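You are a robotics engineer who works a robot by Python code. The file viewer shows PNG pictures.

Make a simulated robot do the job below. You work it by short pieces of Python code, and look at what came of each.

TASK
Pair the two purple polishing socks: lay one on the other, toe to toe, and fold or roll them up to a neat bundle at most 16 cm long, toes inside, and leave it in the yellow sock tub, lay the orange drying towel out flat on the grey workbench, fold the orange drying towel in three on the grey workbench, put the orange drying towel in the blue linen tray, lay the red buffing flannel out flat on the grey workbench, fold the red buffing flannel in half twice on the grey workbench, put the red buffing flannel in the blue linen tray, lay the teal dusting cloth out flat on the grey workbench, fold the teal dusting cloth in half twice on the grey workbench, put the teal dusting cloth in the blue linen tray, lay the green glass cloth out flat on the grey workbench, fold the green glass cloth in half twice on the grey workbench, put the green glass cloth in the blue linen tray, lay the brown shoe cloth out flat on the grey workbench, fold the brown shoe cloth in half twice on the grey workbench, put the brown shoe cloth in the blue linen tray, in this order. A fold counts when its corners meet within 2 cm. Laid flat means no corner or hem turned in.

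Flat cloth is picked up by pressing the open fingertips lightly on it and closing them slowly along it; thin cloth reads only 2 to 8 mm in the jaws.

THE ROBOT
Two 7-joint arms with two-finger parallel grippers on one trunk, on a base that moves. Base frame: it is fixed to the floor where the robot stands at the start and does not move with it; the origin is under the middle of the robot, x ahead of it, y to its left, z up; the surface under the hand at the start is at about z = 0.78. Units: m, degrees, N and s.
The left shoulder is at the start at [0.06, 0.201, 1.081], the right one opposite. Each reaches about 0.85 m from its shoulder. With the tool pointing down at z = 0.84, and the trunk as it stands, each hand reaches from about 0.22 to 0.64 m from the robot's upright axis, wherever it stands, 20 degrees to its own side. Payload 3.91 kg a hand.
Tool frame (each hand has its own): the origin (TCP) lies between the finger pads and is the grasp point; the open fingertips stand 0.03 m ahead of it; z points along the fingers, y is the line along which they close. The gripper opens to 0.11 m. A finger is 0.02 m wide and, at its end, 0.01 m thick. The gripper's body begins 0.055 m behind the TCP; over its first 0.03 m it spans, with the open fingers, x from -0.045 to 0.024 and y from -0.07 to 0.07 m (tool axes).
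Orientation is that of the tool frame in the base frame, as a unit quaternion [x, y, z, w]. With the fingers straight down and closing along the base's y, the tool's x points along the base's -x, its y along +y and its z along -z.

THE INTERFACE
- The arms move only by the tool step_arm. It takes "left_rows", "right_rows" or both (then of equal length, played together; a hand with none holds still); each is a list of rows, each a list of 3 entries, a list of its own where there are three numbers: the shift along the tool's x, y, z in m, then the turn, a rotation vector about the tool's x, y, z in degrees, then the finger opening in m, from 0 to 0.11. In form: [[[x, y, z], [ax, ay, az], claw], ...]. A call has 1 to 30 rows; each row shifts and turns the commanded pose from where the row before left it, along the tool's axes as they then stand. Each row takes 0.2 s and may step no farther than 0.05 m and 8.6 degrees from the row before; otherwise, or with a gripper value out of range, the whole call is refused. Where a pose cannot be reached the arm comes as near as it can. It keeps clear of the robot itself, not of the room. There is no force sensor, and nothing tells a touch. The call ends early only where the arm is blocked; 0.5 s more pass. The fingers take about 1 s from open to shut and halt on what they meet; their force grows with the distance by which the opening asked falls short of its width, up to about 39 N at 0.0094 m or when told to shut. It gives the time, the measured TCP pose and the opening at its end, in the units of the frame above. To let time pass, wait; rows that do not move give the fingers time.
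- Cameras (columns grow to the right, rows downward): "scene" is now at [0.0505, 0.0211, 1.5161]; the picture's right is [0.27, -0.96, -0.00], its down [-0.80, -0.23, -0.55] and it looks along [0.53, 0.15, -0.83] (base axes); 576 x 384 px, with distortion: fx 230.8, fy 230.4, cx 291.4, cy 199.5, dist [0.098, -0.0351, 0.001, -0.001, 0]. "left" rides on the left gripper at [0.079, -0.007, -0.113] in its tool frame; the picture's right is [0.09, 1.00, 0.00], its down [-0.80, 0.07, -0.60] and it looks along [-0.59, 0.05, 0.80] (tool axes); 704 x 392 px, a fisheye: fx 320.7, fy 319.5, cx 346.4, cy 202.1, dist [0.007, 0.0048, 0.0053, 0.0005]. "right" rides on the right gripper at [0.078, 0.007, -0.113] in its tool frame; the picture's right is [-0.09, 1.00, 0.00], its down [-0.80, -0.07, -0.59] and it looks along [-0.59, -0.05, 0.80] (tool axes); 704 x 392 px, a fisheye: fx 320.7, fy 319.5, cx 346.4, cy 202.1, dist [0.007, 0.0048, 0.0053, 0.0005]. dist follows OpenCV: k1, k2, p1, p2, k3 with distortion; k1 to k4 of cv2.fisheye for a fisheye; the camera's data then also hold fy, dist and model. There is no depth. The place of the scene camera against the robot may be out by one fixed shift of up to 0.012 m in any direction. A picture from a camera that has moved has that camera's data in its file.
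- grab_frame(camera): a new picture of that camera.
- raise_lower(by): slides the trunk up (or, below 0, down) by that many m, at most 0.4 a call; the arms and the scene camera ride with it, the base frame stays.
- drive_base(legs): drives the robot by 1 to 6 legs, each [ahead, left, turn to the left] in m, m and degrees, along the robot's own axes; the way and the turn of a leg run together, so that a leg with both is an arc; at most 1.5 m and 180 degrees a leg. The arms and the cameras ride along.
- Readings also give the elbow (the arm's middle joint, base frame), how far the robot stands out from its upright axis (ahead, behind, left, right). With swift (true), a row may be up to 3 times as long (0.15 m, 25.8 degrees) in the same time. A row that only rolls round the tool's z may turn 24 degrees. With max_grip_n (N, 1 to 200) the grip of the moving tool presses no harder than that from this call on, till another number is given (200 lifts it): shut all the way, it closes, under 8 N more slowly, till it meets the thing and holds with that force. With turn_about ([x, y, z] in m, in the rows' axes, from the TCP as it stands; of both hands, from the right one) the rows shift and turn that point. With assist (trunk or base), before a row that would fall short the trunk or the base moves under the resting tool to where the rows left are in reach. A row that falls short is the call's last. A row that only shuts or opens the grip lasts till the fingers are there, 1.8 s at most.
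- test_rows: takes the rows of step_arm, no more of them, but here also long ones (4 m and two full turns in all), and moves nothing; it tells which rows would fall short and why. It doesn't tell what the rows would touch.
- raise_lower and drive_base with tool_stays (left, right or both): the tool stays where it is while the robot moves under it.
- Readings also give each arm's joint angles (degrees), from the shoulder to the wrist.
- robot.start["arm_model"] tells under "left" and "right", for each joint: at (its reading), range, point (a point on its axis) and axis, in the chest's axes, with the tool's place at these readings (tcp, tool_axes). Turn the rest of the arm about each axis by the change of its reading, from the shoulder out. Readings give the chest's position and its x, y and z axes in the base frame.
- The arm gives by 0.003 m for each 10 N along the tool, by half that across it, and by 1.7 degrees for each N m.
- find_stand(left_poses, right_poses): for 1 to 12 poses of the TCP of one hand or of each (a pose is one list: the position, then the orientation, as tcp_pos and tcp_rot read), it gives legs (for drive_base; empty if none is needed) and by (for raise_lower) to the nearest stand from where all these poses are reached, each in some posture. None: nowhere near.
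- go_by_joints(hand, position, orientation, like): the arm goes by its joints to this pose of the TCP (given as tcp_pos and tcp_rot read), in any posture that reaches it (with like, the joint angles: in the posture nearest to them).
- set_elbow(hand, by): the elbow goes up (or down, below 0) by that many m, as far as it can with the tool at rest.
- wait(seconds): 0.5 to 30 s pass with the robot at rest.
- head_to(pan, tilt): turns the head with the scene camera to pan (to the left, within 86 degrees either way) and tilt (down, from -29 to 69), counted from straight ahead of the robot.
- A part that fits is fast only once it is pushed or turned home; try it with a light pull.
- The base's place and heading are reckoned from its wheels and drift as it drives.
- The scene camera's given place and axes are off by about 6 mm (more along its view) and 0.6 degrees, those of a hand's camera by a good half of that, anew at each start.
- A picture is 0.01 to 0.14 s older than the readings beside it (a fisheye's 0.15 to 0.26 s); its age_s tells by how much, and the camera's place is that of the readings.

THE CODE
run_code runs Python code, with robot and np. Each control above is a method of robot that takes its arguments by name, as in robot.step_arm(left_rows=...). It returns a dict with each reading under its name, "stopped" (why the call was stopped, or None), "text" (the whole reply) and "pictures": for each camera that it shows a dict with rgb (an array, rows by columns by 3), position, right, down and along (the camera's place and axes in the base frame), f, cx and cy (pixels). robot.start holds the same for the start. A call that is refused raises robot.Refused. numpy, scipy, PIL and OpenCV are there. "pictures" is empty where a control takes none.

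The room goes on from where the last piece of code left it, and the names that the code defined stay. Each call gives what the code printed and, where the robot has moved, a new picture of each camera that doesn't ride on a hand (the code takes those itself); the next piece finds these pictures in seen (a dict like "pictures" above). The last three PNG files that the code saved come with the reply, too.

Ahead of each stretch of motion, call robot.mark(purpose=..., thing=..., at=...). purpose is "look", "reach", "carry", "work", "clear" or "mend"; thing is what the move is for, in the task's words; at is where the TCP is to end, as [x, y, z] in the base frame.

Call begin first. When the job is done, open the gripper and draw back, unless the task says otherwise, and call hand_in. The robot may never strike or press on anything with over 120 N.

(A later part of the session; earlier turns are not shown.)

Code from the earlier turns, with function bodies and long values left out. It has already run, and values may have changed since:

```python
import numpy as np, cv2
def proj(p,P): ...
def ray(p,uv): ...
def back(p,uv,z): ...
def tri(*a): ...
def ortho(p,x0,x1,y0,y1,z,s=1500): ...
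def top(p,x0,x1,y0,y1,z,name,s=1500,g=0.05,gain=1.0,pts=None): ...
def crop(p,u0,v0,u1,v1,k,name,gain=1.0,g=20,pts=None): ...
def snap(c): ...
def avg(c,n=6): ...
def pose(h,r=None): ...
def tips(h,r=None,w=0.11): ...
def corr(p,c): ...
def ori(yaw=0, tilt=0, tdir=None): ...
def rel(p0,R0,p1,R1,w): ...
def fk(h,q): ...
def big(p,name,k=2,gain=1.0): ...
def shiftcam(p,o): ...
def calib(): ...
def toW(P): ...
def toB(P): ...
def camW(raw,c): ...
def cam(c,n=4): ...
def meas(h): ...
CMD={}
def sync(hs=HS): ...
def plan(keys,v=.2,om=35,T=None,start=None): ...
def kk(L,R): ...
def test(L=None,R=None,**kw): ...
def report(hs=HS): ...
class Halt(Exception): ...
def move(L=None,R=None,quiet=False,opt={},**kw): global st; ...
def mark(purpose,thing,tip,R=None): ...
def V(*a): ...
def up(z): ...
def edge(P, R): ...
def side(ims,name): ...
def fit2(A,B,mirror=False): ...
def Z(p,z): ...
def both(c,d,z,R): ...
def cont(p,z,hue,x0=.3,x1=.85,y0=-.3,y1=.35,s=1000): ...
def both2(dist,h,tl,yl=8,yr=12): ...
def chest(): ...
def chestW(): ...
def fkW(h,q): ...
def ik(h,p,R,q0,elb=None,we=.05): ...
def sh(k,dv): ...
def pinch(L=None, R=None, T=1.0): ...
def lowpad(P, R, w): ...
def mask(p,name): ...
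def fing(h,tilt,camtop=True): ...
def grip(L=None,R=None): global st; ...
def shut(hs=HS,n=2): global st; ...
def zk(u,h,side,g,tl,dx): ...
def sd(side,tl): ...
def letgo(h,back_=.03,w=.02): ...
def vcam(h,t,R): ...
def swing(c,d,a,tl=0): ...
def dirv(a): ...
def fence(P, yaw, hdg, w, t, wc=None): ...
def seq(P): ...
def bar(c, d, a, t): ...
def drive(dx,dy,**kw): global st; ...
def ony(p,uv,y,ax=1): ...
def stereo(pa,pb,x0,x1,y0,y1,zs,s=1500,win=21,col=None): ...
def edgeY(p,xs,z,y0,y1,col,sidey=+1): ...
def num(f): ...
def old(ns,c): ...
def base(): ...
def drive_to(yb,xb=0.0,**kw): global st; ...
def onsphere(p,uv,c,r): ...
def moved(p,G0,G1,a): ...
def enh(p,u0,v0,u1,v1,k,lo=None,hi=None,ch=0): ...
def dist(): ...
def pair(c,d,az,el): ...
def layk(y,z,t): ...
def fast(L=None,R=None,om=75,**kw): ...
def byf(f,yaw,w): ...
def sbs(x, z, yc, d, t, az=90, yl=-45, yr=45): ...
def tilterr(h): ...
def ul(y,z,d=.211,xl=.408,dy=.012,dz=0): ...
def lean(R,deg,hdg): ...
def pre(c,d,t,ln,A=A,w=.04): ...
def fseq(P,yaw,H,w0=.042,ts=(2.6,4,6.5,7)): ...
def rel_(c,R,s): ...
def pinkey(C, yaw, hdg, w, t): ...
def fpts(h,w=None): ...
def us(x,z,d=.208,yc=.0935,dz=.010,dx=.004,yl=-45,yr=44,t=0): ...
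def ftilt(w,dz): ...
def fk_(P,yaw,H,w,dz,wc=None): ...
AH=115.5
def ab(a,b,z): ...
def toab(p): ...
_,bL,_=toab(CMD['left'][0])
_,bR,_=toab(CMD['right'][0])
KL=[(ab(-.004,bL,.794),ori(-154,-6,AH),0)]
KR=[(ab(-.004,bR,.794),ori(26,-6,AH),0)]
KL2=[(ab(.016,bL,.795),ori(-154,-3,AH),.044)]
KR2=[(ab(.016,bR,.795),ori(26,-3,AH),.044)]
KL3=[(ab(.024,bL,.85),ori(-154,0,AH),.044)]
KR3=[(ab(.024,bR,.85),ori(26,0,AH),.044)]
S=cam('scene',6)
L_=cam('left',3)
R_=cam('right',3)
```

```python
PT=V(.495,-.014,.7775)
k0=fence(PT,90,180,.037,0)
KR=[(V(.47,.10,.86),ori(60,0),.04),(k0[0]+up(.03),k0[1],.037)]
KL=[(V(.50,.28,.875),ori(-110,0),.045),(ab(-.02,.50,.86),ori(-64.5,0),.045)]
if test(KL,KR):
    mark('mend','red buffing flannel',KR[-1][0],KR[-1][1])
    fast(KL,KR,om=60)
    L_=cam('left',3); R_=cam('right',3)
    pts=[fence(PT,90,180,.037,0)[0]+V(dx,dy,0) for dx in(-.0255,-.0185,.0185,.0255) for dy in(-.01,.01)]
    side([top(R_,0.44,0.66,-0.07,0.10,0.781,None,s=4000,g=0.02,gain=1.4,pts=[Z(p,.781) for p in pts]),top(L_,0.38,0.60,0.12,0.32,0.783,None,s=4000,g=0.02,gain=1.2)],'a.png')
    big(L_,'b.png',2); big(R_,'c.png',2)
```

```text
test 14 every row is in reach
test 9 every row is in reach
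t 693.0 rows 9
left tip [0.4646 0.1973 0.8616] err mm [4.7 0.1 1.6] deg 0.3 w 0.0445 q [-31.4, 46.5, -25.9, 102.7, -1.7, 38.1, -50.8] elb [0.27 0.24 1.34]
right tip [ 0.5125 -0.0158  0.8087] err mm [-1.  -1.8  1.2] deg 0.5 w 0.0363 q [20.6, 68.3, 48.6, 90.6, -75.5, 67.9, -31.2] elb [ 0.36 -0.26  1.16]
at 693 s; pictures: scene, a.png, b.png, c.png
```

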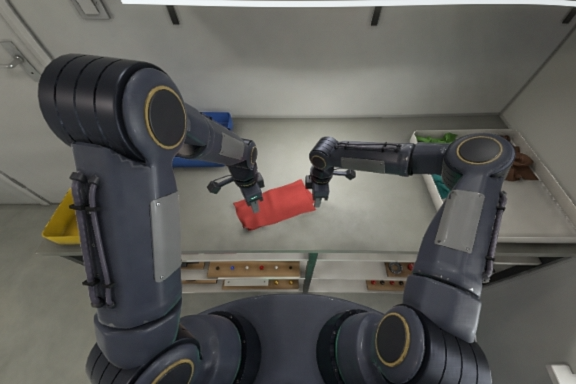

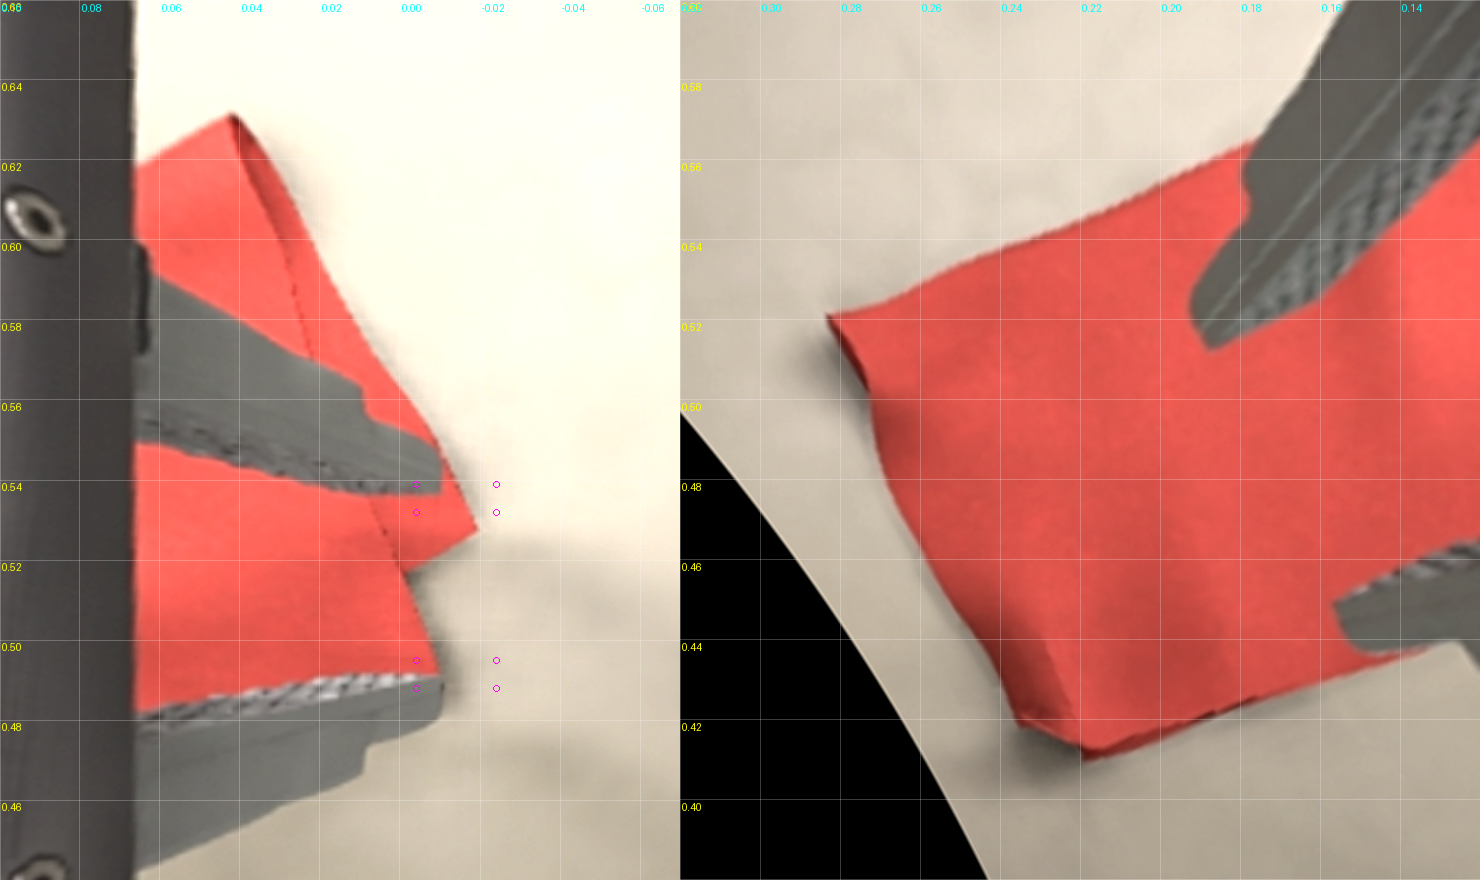

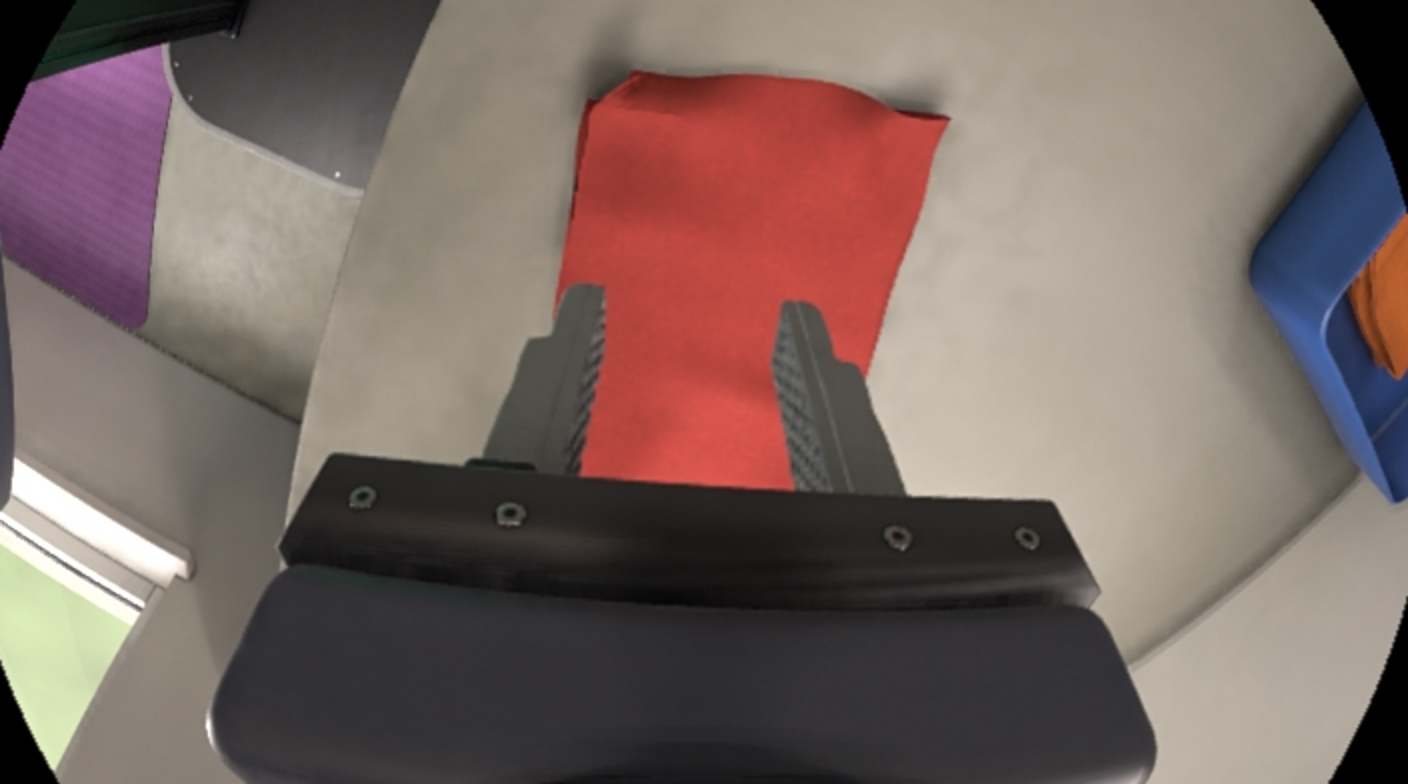

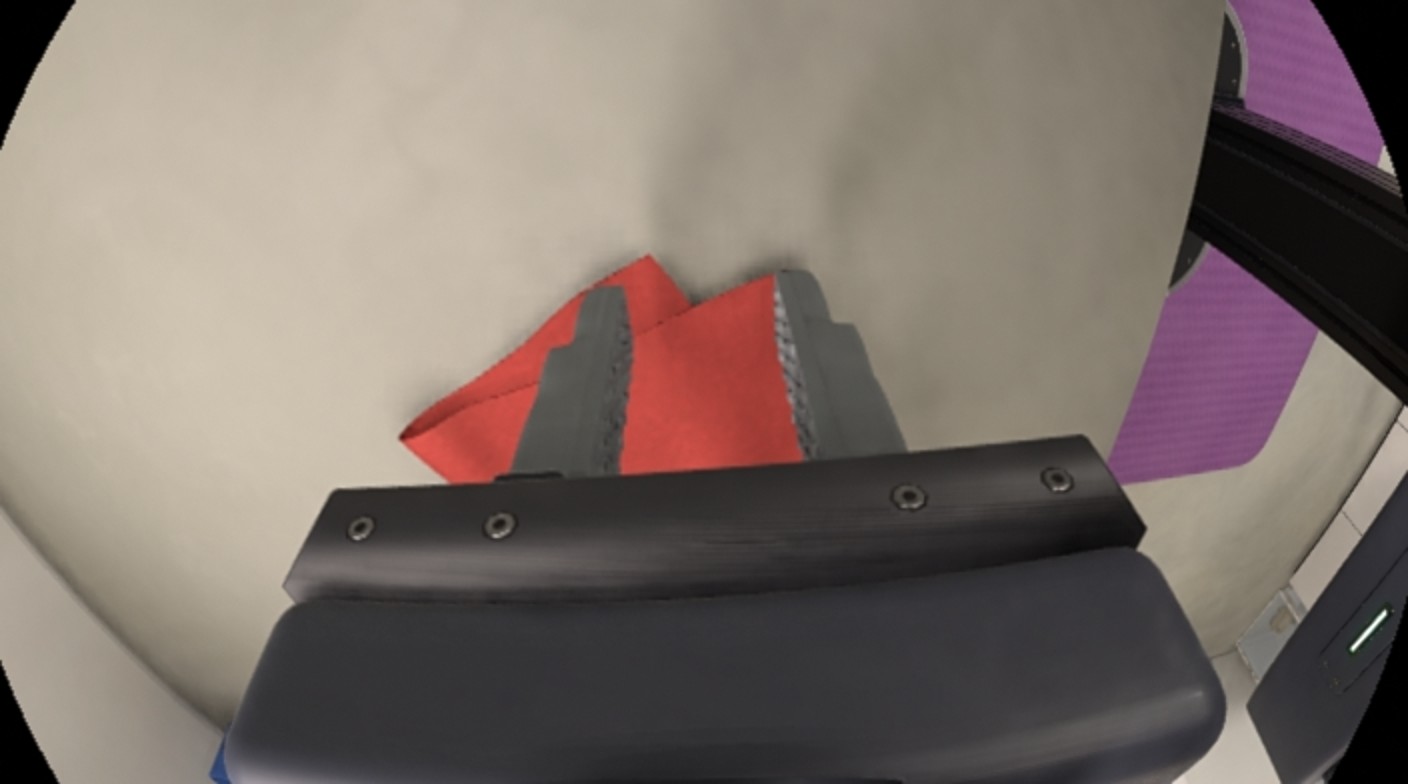

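```python
PT=V(.4965,-.011,.7772)
mark('mend','red buffing flannel',fence(PT,90,180,.008,0)[0])
move(None,[fence(PT,90,180,.037,0)],v=.06,quiet=True); print(fpts('right'))
move(None,[fence(PT,90,180,.009,0)],T=[1.6]); print(fpts('right'))
L_=cam('left',3); R_=cam('right',3); S=cam('scene',6)
side([top(R_,0.44,0.66,-0.07,0.10,0.781,None,s=4000,g=0.02,gain=1.4),top(S,0.38,0.66,-0.07,0.32,0.783,None,s=3000,g=0.05,gain=1.2)],'a.png')
big(L_,'b.png',2); big(R_,'c.png',2)
```

```text
([(array([ 0.5312, -0.0124,  0.7815]), array([ 0.5382, -0.0124,  0.7816])), (array([ 0.4949, -0.0124,  0.7815]), array([ 0.4879, -0.0124,  0.7814]))], -0.0001)
t 697.3 rows 10
right tip [ 0.5015 -0.0113  0.7808] err mm [ 0.5 -0.3  3.6] deg 0.4 w 0.0078 q [20.1, 70.1, 45.4, 92.8, -78.4, 64.2, -27.6] elb [ 0.36 -0.26  1.15]
([(array([ 0.5054, -0.0113,  0.7808]), array([ 0.5124, -0.0113,  0.7809])), (array([ 0.4976, -0.0113,  0.7808]), array([ 0.4906, -0.0113,  0.7807]))], -0.0)
at 697 s; pictures: scene, a.png, b.png, c.png
```

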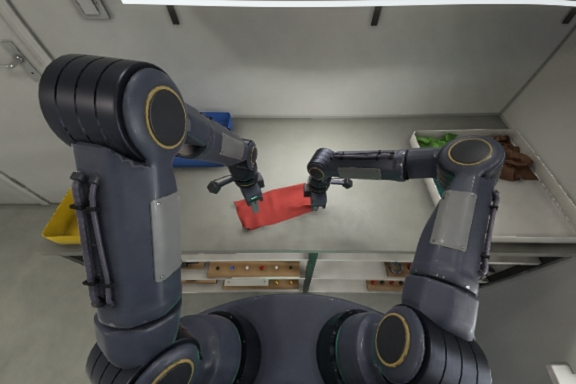

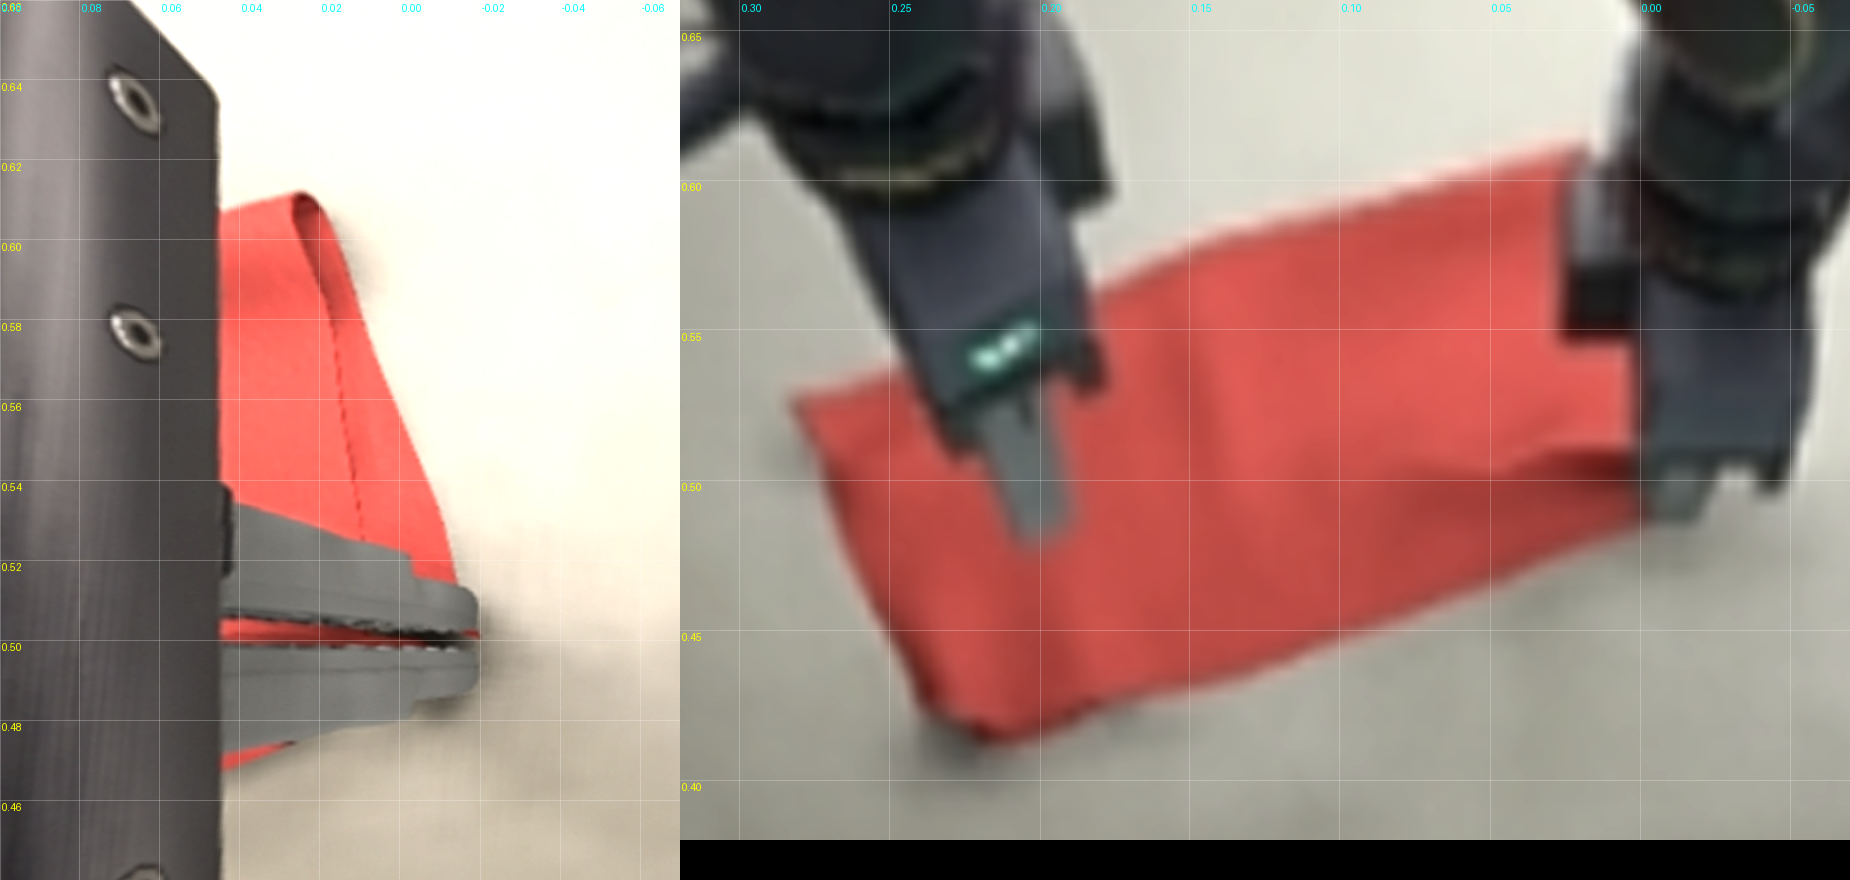

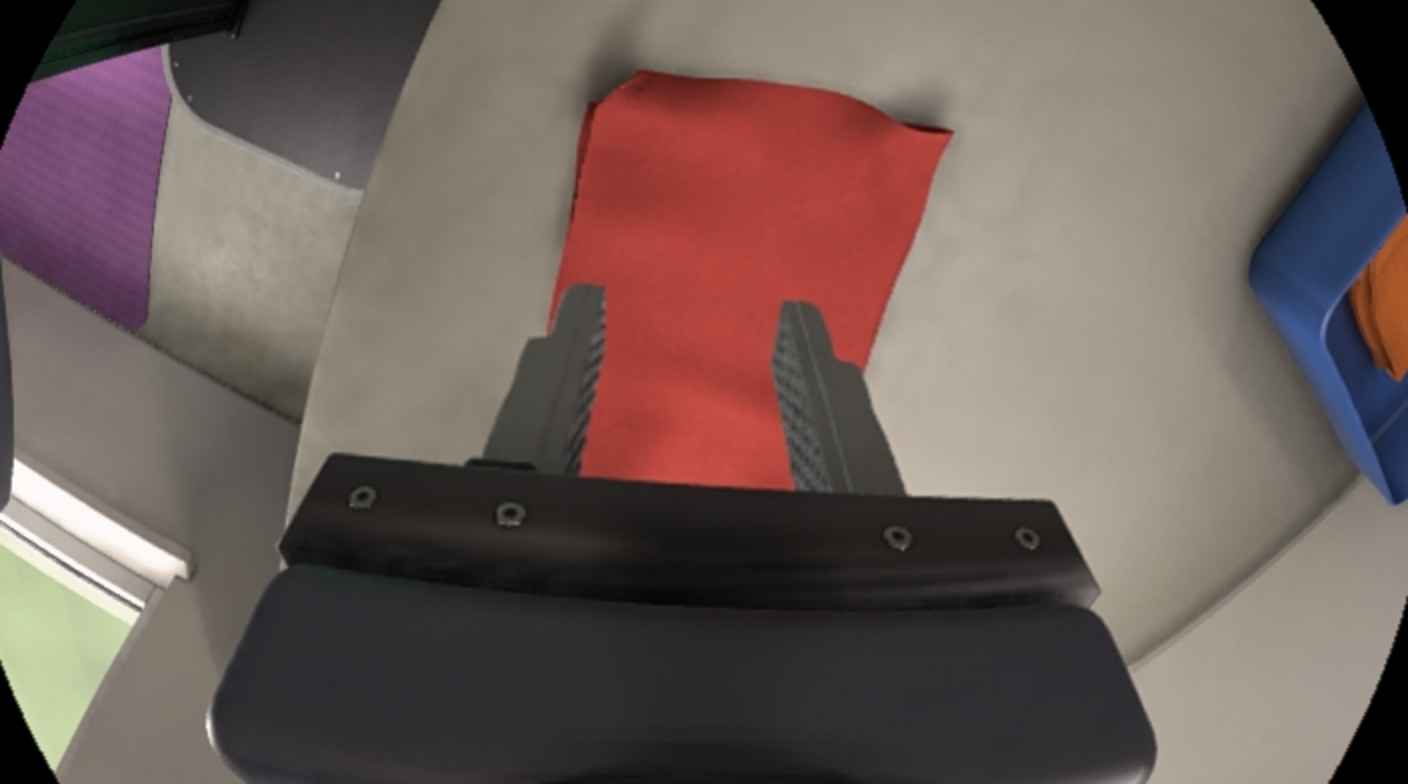

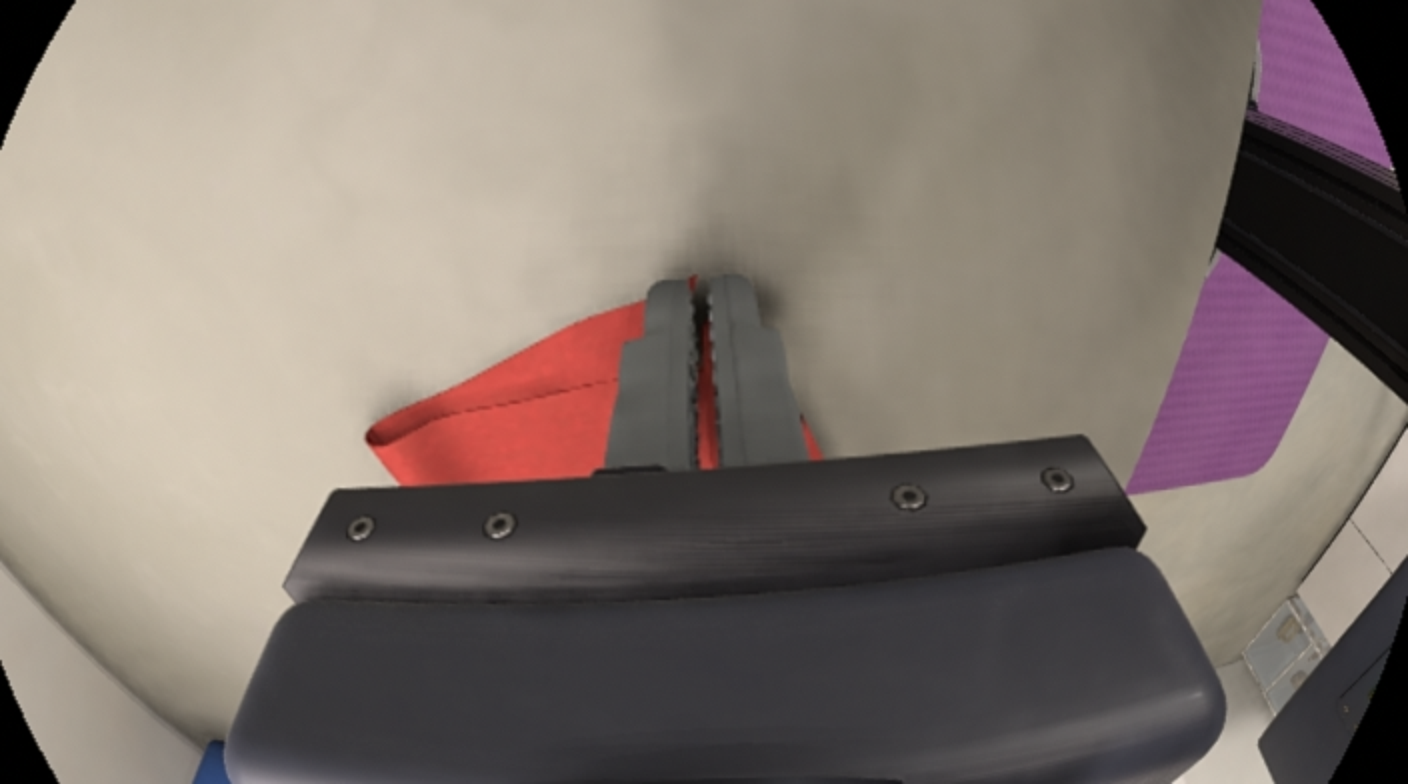

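```python
RS=lean(ori(-78,0),33,-78)
print(edge(V(.476,.05,.7835),RS))
zz=.7835+.0055
KL=[(V(.465,.10,.84),lean(ori(-75,0),25,-78),.0),(V(.470,.044,.805),RS,0),(V(.474,.042,zz),RS,0)]
KL2=[(V(.55,.048,zz),RS,0),(V(.612,.062,zz),RS,0),(V(.628,.075,zz+.03),RS,0)]
if test(KL+KL2,None):
    mark('mend','red buffing flannel',KL2[-1][0],RS)
    move(KL,None,v=.15,quiet=True); move(KL2,None,v=.08)
    L_=cam('left',3); R_=cam('right',3); S=cam('scene',6)
    side([top(R_,0.44,0.66,-0.07,0.10,0.781,None,s=4000,g=0.02,gain=1.4),top(S,0.38,0.66,-0.07,0.32,0.783,None,s=3000,g=0.05,gain=1.2)],'a.png')
    big(L_,'b.png',2); big(R_,'c.png',2)
```

```text
[0.4777 0.0418 0.7889]
test 13 every row is in reach
t 702.6 rows 13
left tip [0.6305 0.0758 0.8193] err mm [2.5 0.8 0.3] deg 0.5 w 0.0 q [-2.0, 68.0, 7.6, 65.9, 7.5, 38.6, -80.1] elb [0.38 0.32 1.2 ]
at 703 s; pictures: scene, a.png, b.png, c.png
```

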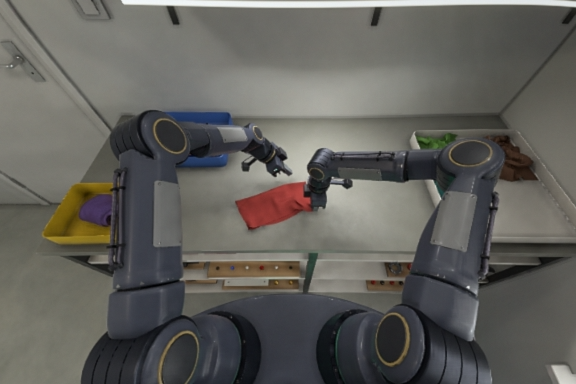

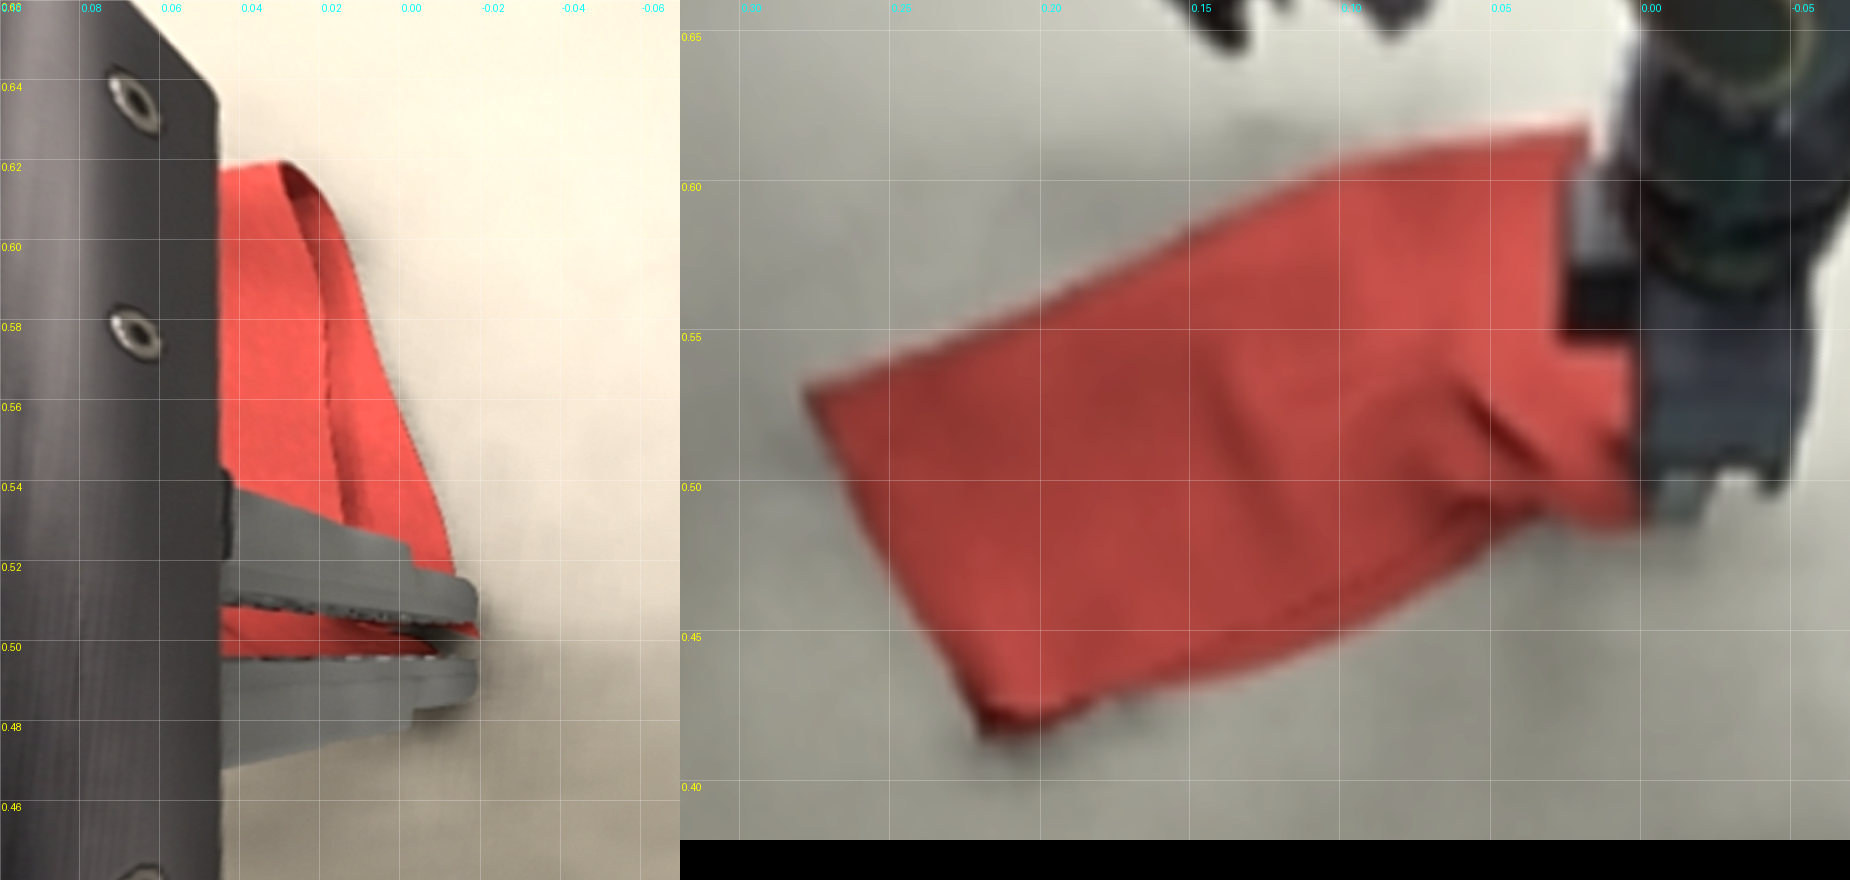

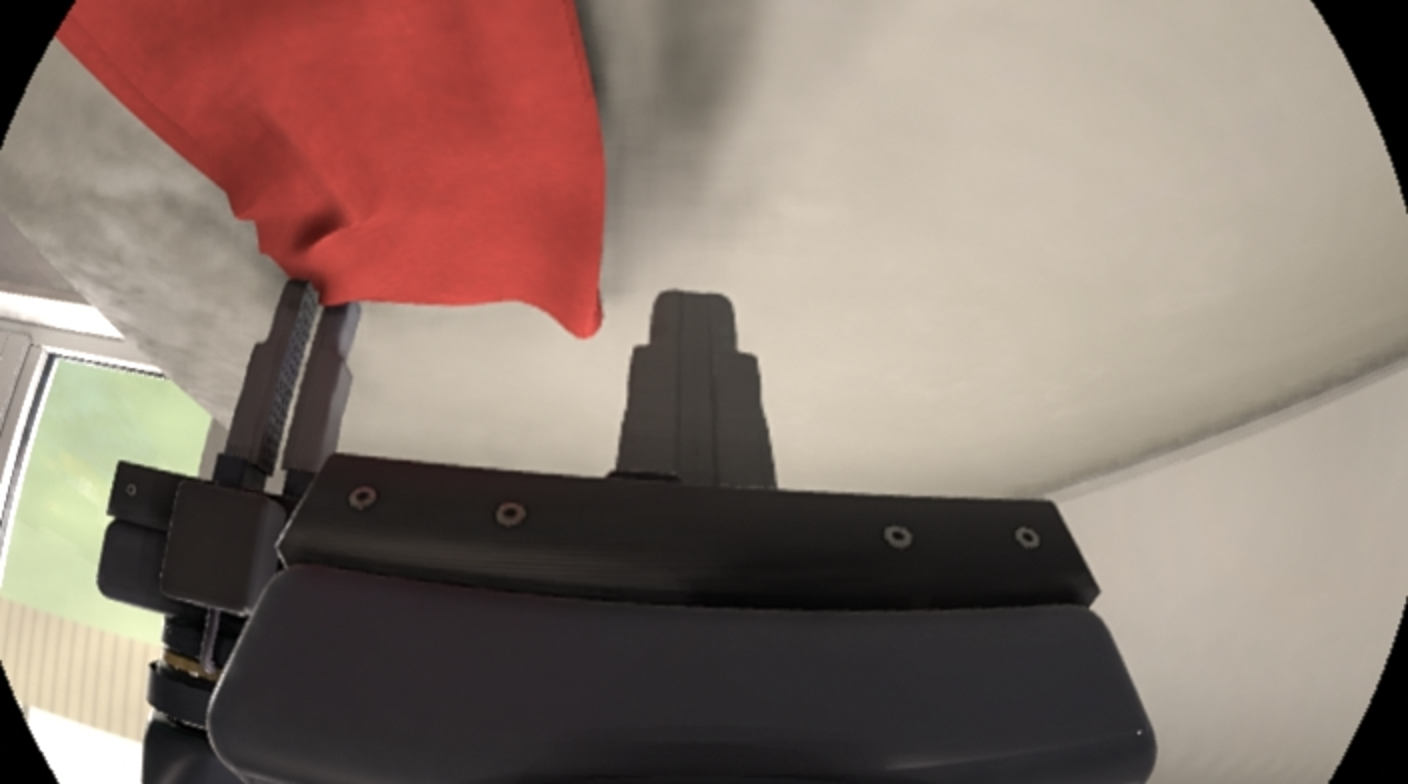

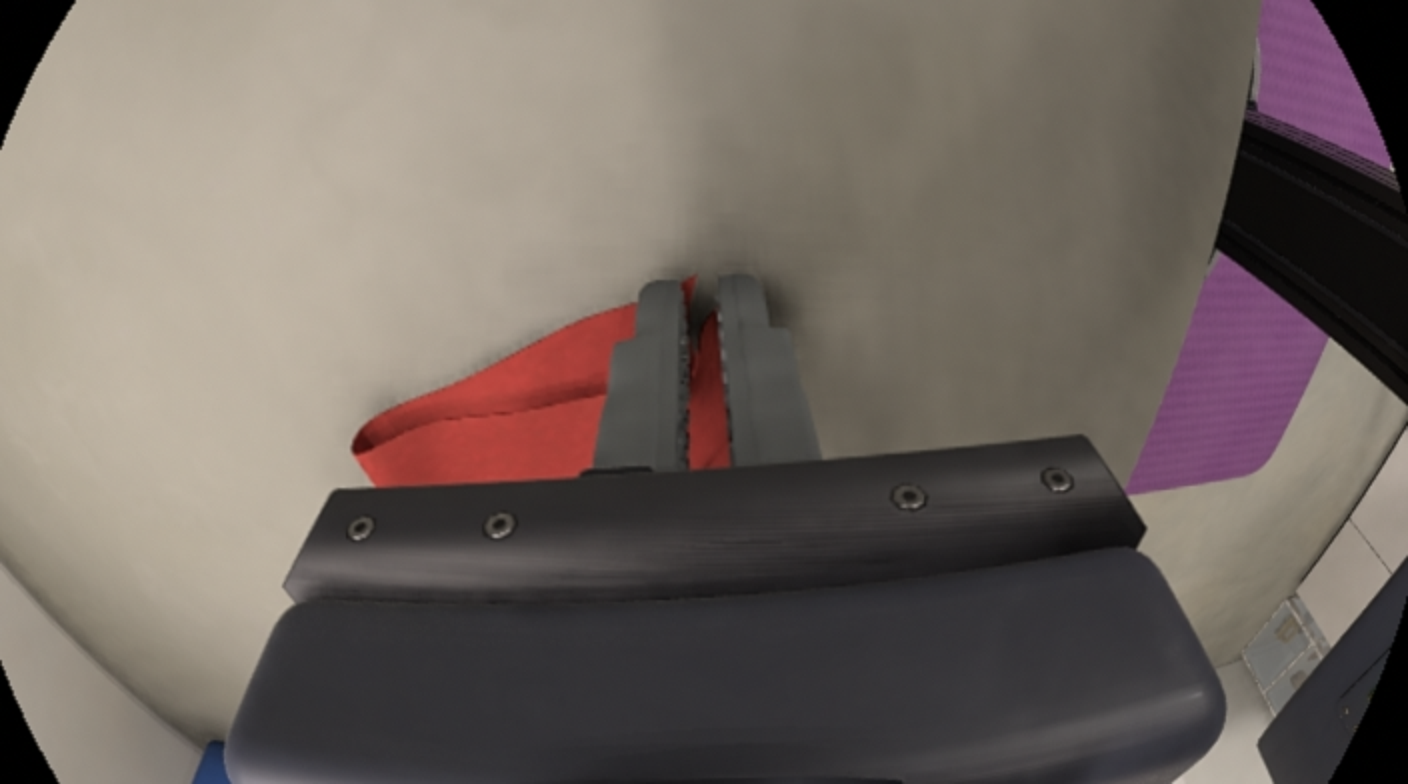

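```python
RS=lean(ori(-70,0),32,-70); RS2=lean(ori(-70,0),22,-70)
zz=.7835+.0053
KL=[(V(.56,.06,.825),RS,.03),(V(.512,.034,.808),RS,.03),(V(.510,.034,zz),RS,.03)]
KL2=[(V(.478,.12,zz),RS,.03),(V(.452,.20,zz-.0015),RS2,.03),(V(.434,.255,zz-.0015),RS2,.03),(V(.432,.27,zz+.02),RS2,.03),(V(.47,.25,.85),ori(-70,0),.03)]
if test(KL+KL2,None):
    mark('mend','red buffing flannel',KL2[-1][0],RS)
    move(KL,None,v=.15,quiet=True); move(KL2,None,v=.09)
    L_=cam('left',3); R_=cam('right',3); S=cam('scene',6)
    side([top(R_,0.44,0.66,-0.07,0.10,0.781,None,s=4000,g=0.02,gain=1.4),top(S,0.38,0.66,-0.07,0.32,0.783,None,s=3000,g=0.05,gain=1.2)],'a.png')
    big(L_,'b.png',2)
```

```text
test 16 every row is in reach
t 708.8 rows 19
left tip [0.4712 0.2512 0.8519] err mm [1.2 1.2 1.9] deg 0.2 w 0.0301 q [-20.9, 44.2, -21.7, 102.7, -8.4, 37.2, -58.3] elb [0.29 0.29 1.34]
at 709 s; pictures: scene, a.png, b.png
```

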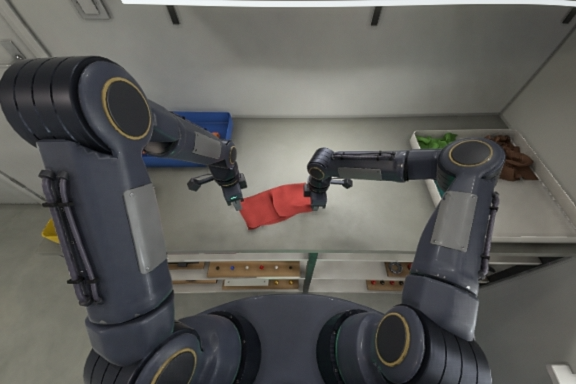

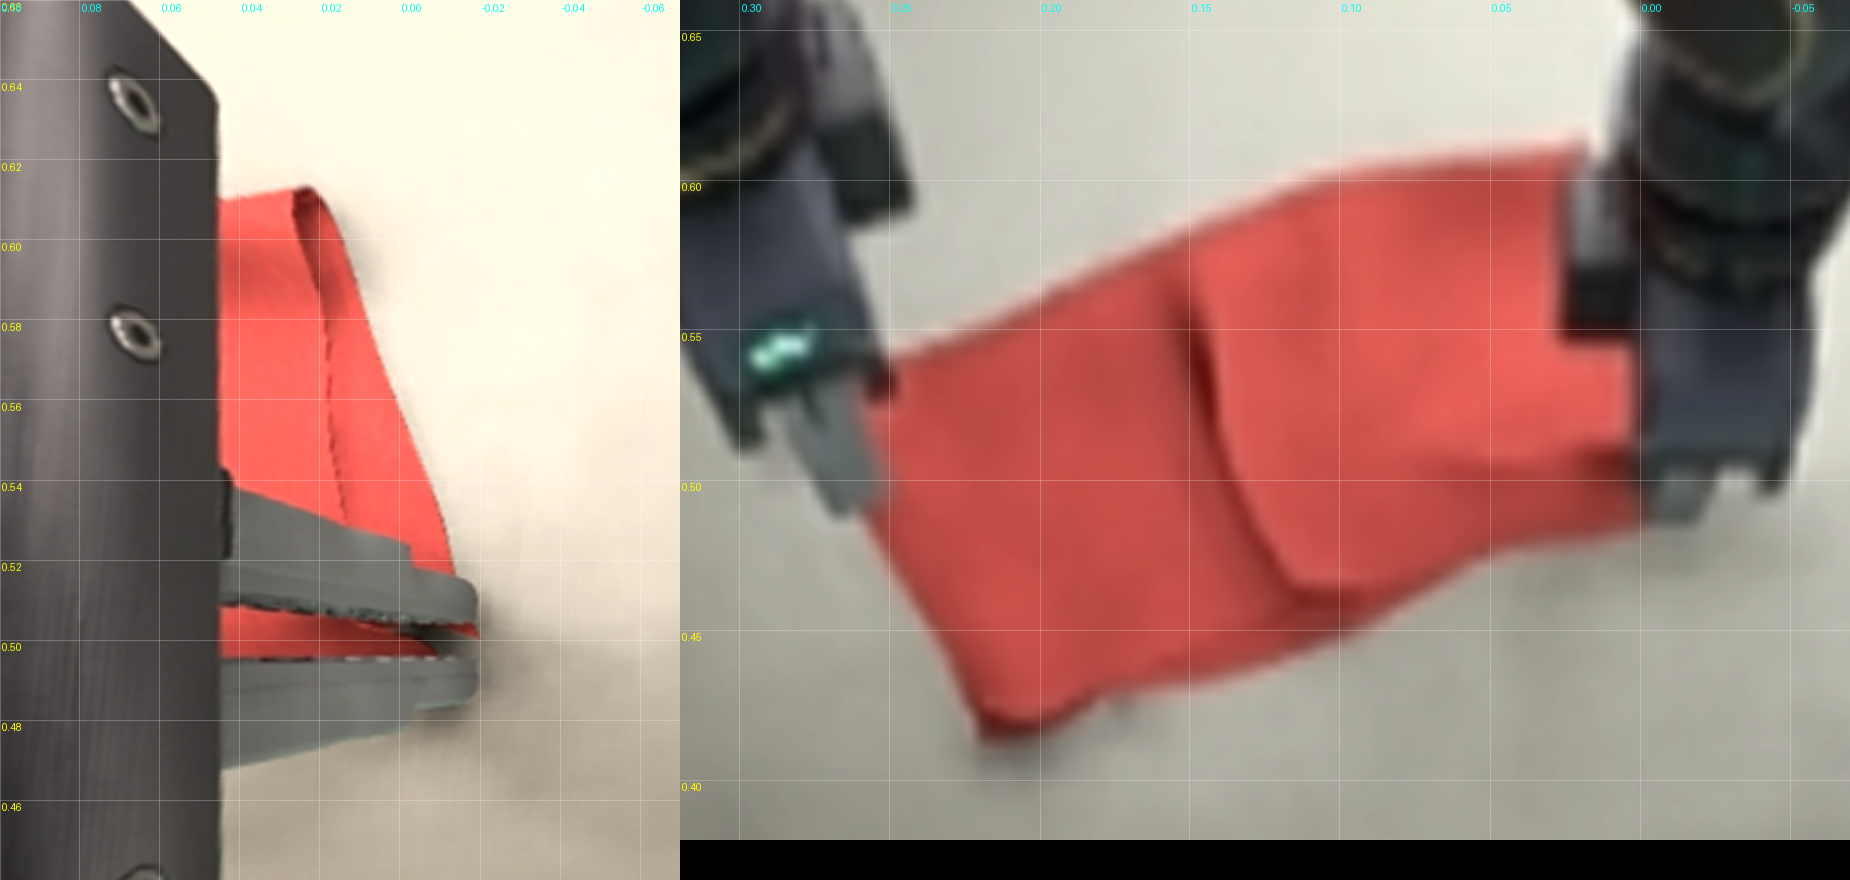

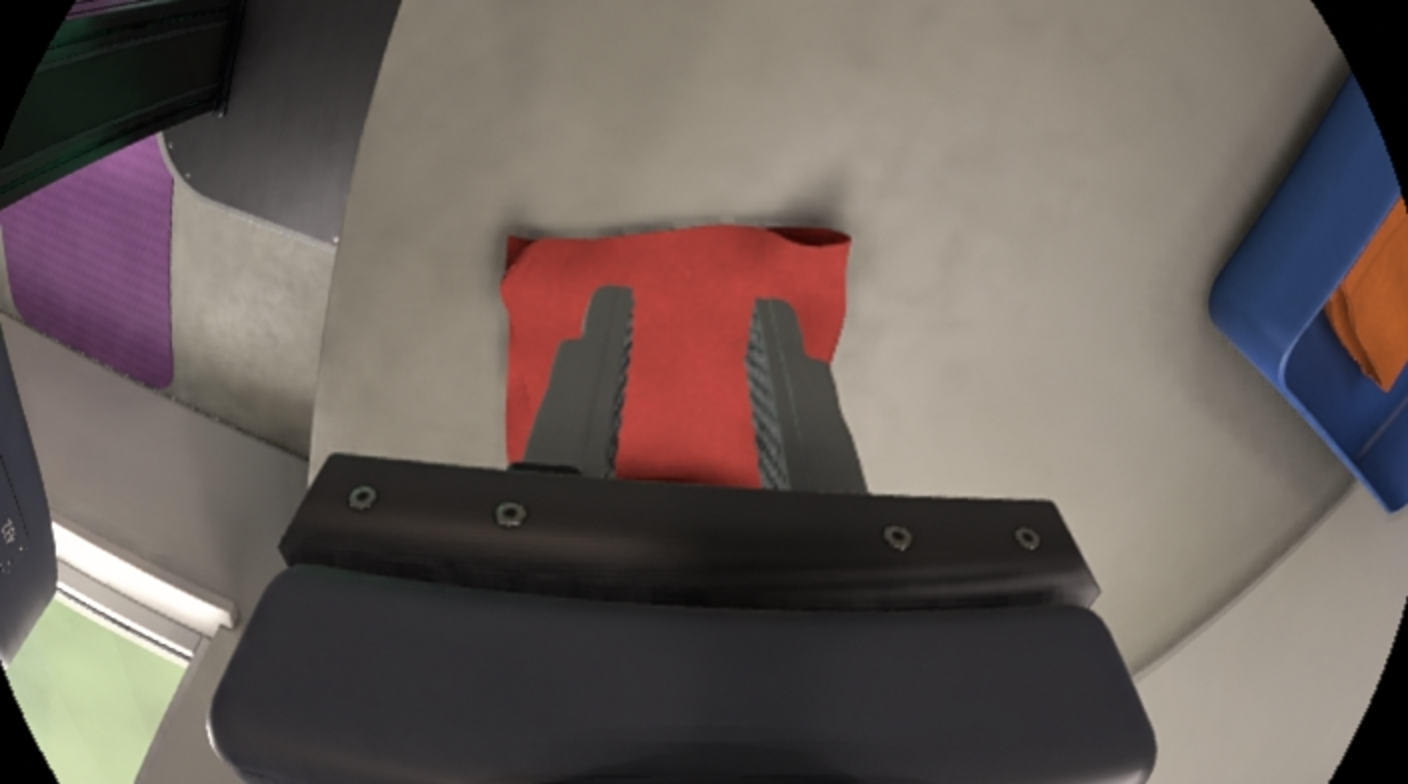

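```python
crop(L_,230,95,330,175,12,'a.png',gain=1.7,g=10)
u=proj(S,V(.42,.21,.785)); u=np.round(u).astype(int).ravel(); print(u)
crop(S,u[0]-20,u[1]-25,u[0]+30,u[1]+12,24,'b.png',gain=1.4,g=5)
```

```text
[251 227]
at 709 s; pictures: a.png, b.png
```

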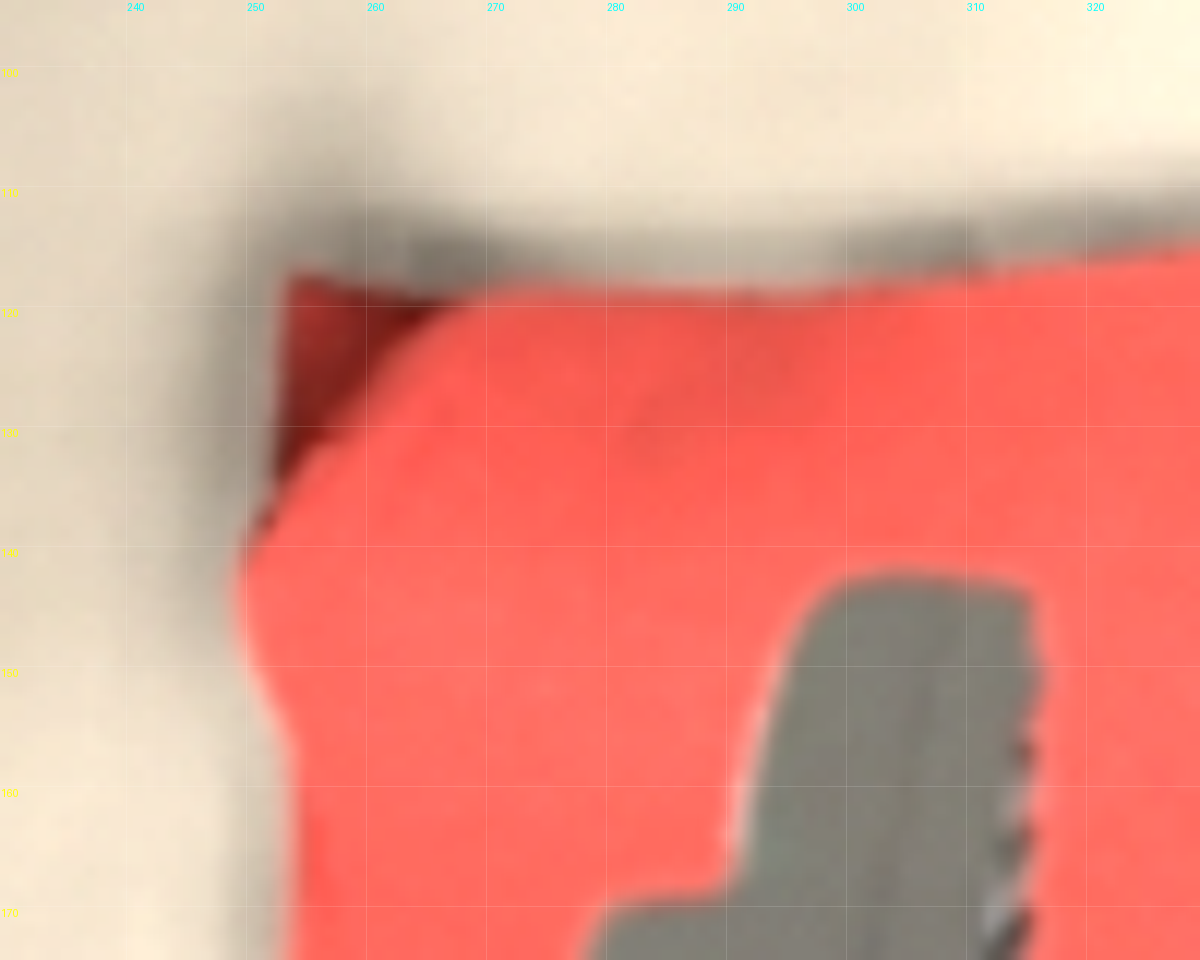

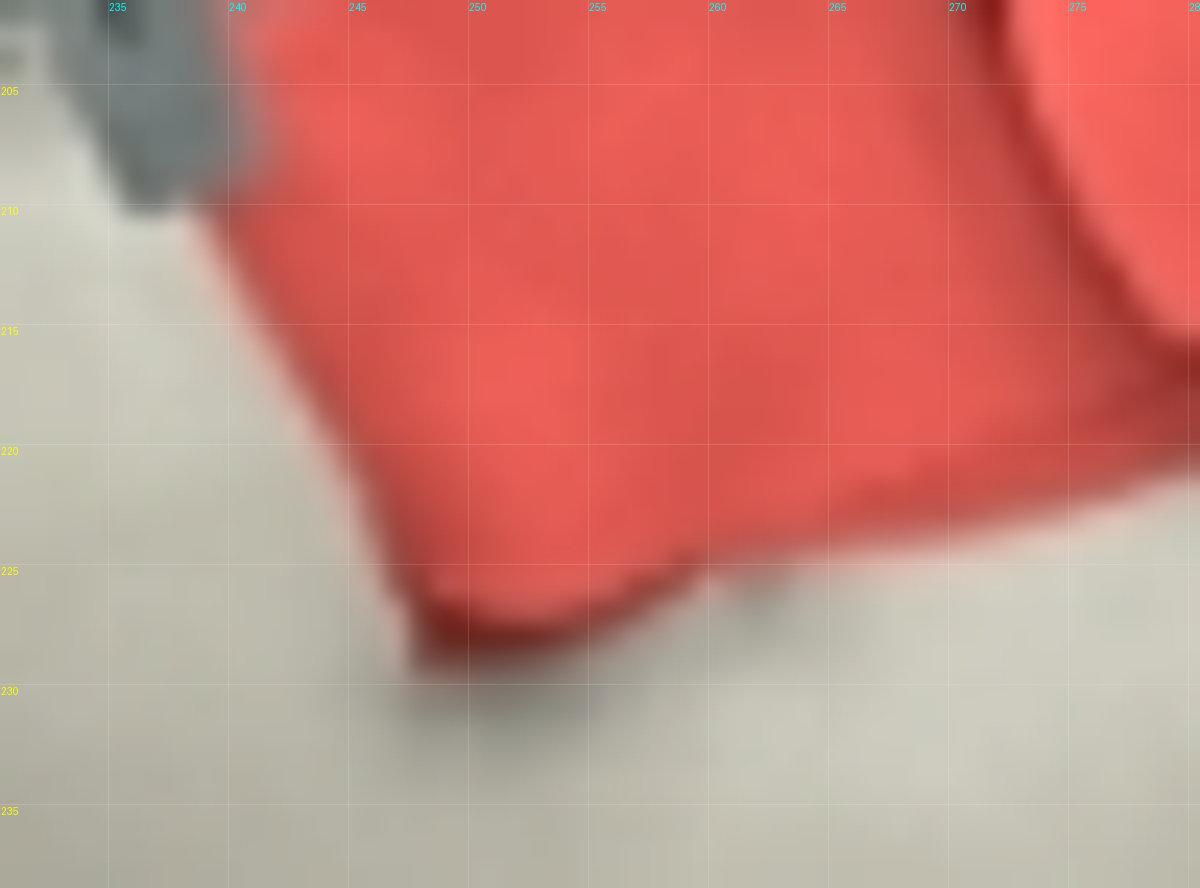

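```python
c=CMD['right'][0]
KR=[(Z(c,.80),ori(90,0),.012),(V(.50,.0,.83),ori(80,0),.034)]
mark('mend','red buffing flannel',KR[-1][0],KR[-1][1])
move(None,KR,v=.1)
R_=cam('right',3); S=cam('scene',6)
side([top(R_,0.44,0.66,-0.07,0.12,0.782,None,s=4000,g=0.02,gain=1.4),top(S,0.38,0.66,-0.07,0.32,0.783,None,s=3000,g=0.05,gain=1.2)],'a.png')
big(R_,'b.png',2)
```

```text
t 710.1 rows 4
right tip [ 0.4988 -0.0007  0.8304] err mm [-1.2 -0.7  0.4] deg 0.5 w 0.0335 q [18.1, 65.2, 48.9, 93.5, -73.1, 68.4, -17.8] elb [ 0.36 -0.26  1.18]
at 710 s; pictures: scene, a.png, b.png
```

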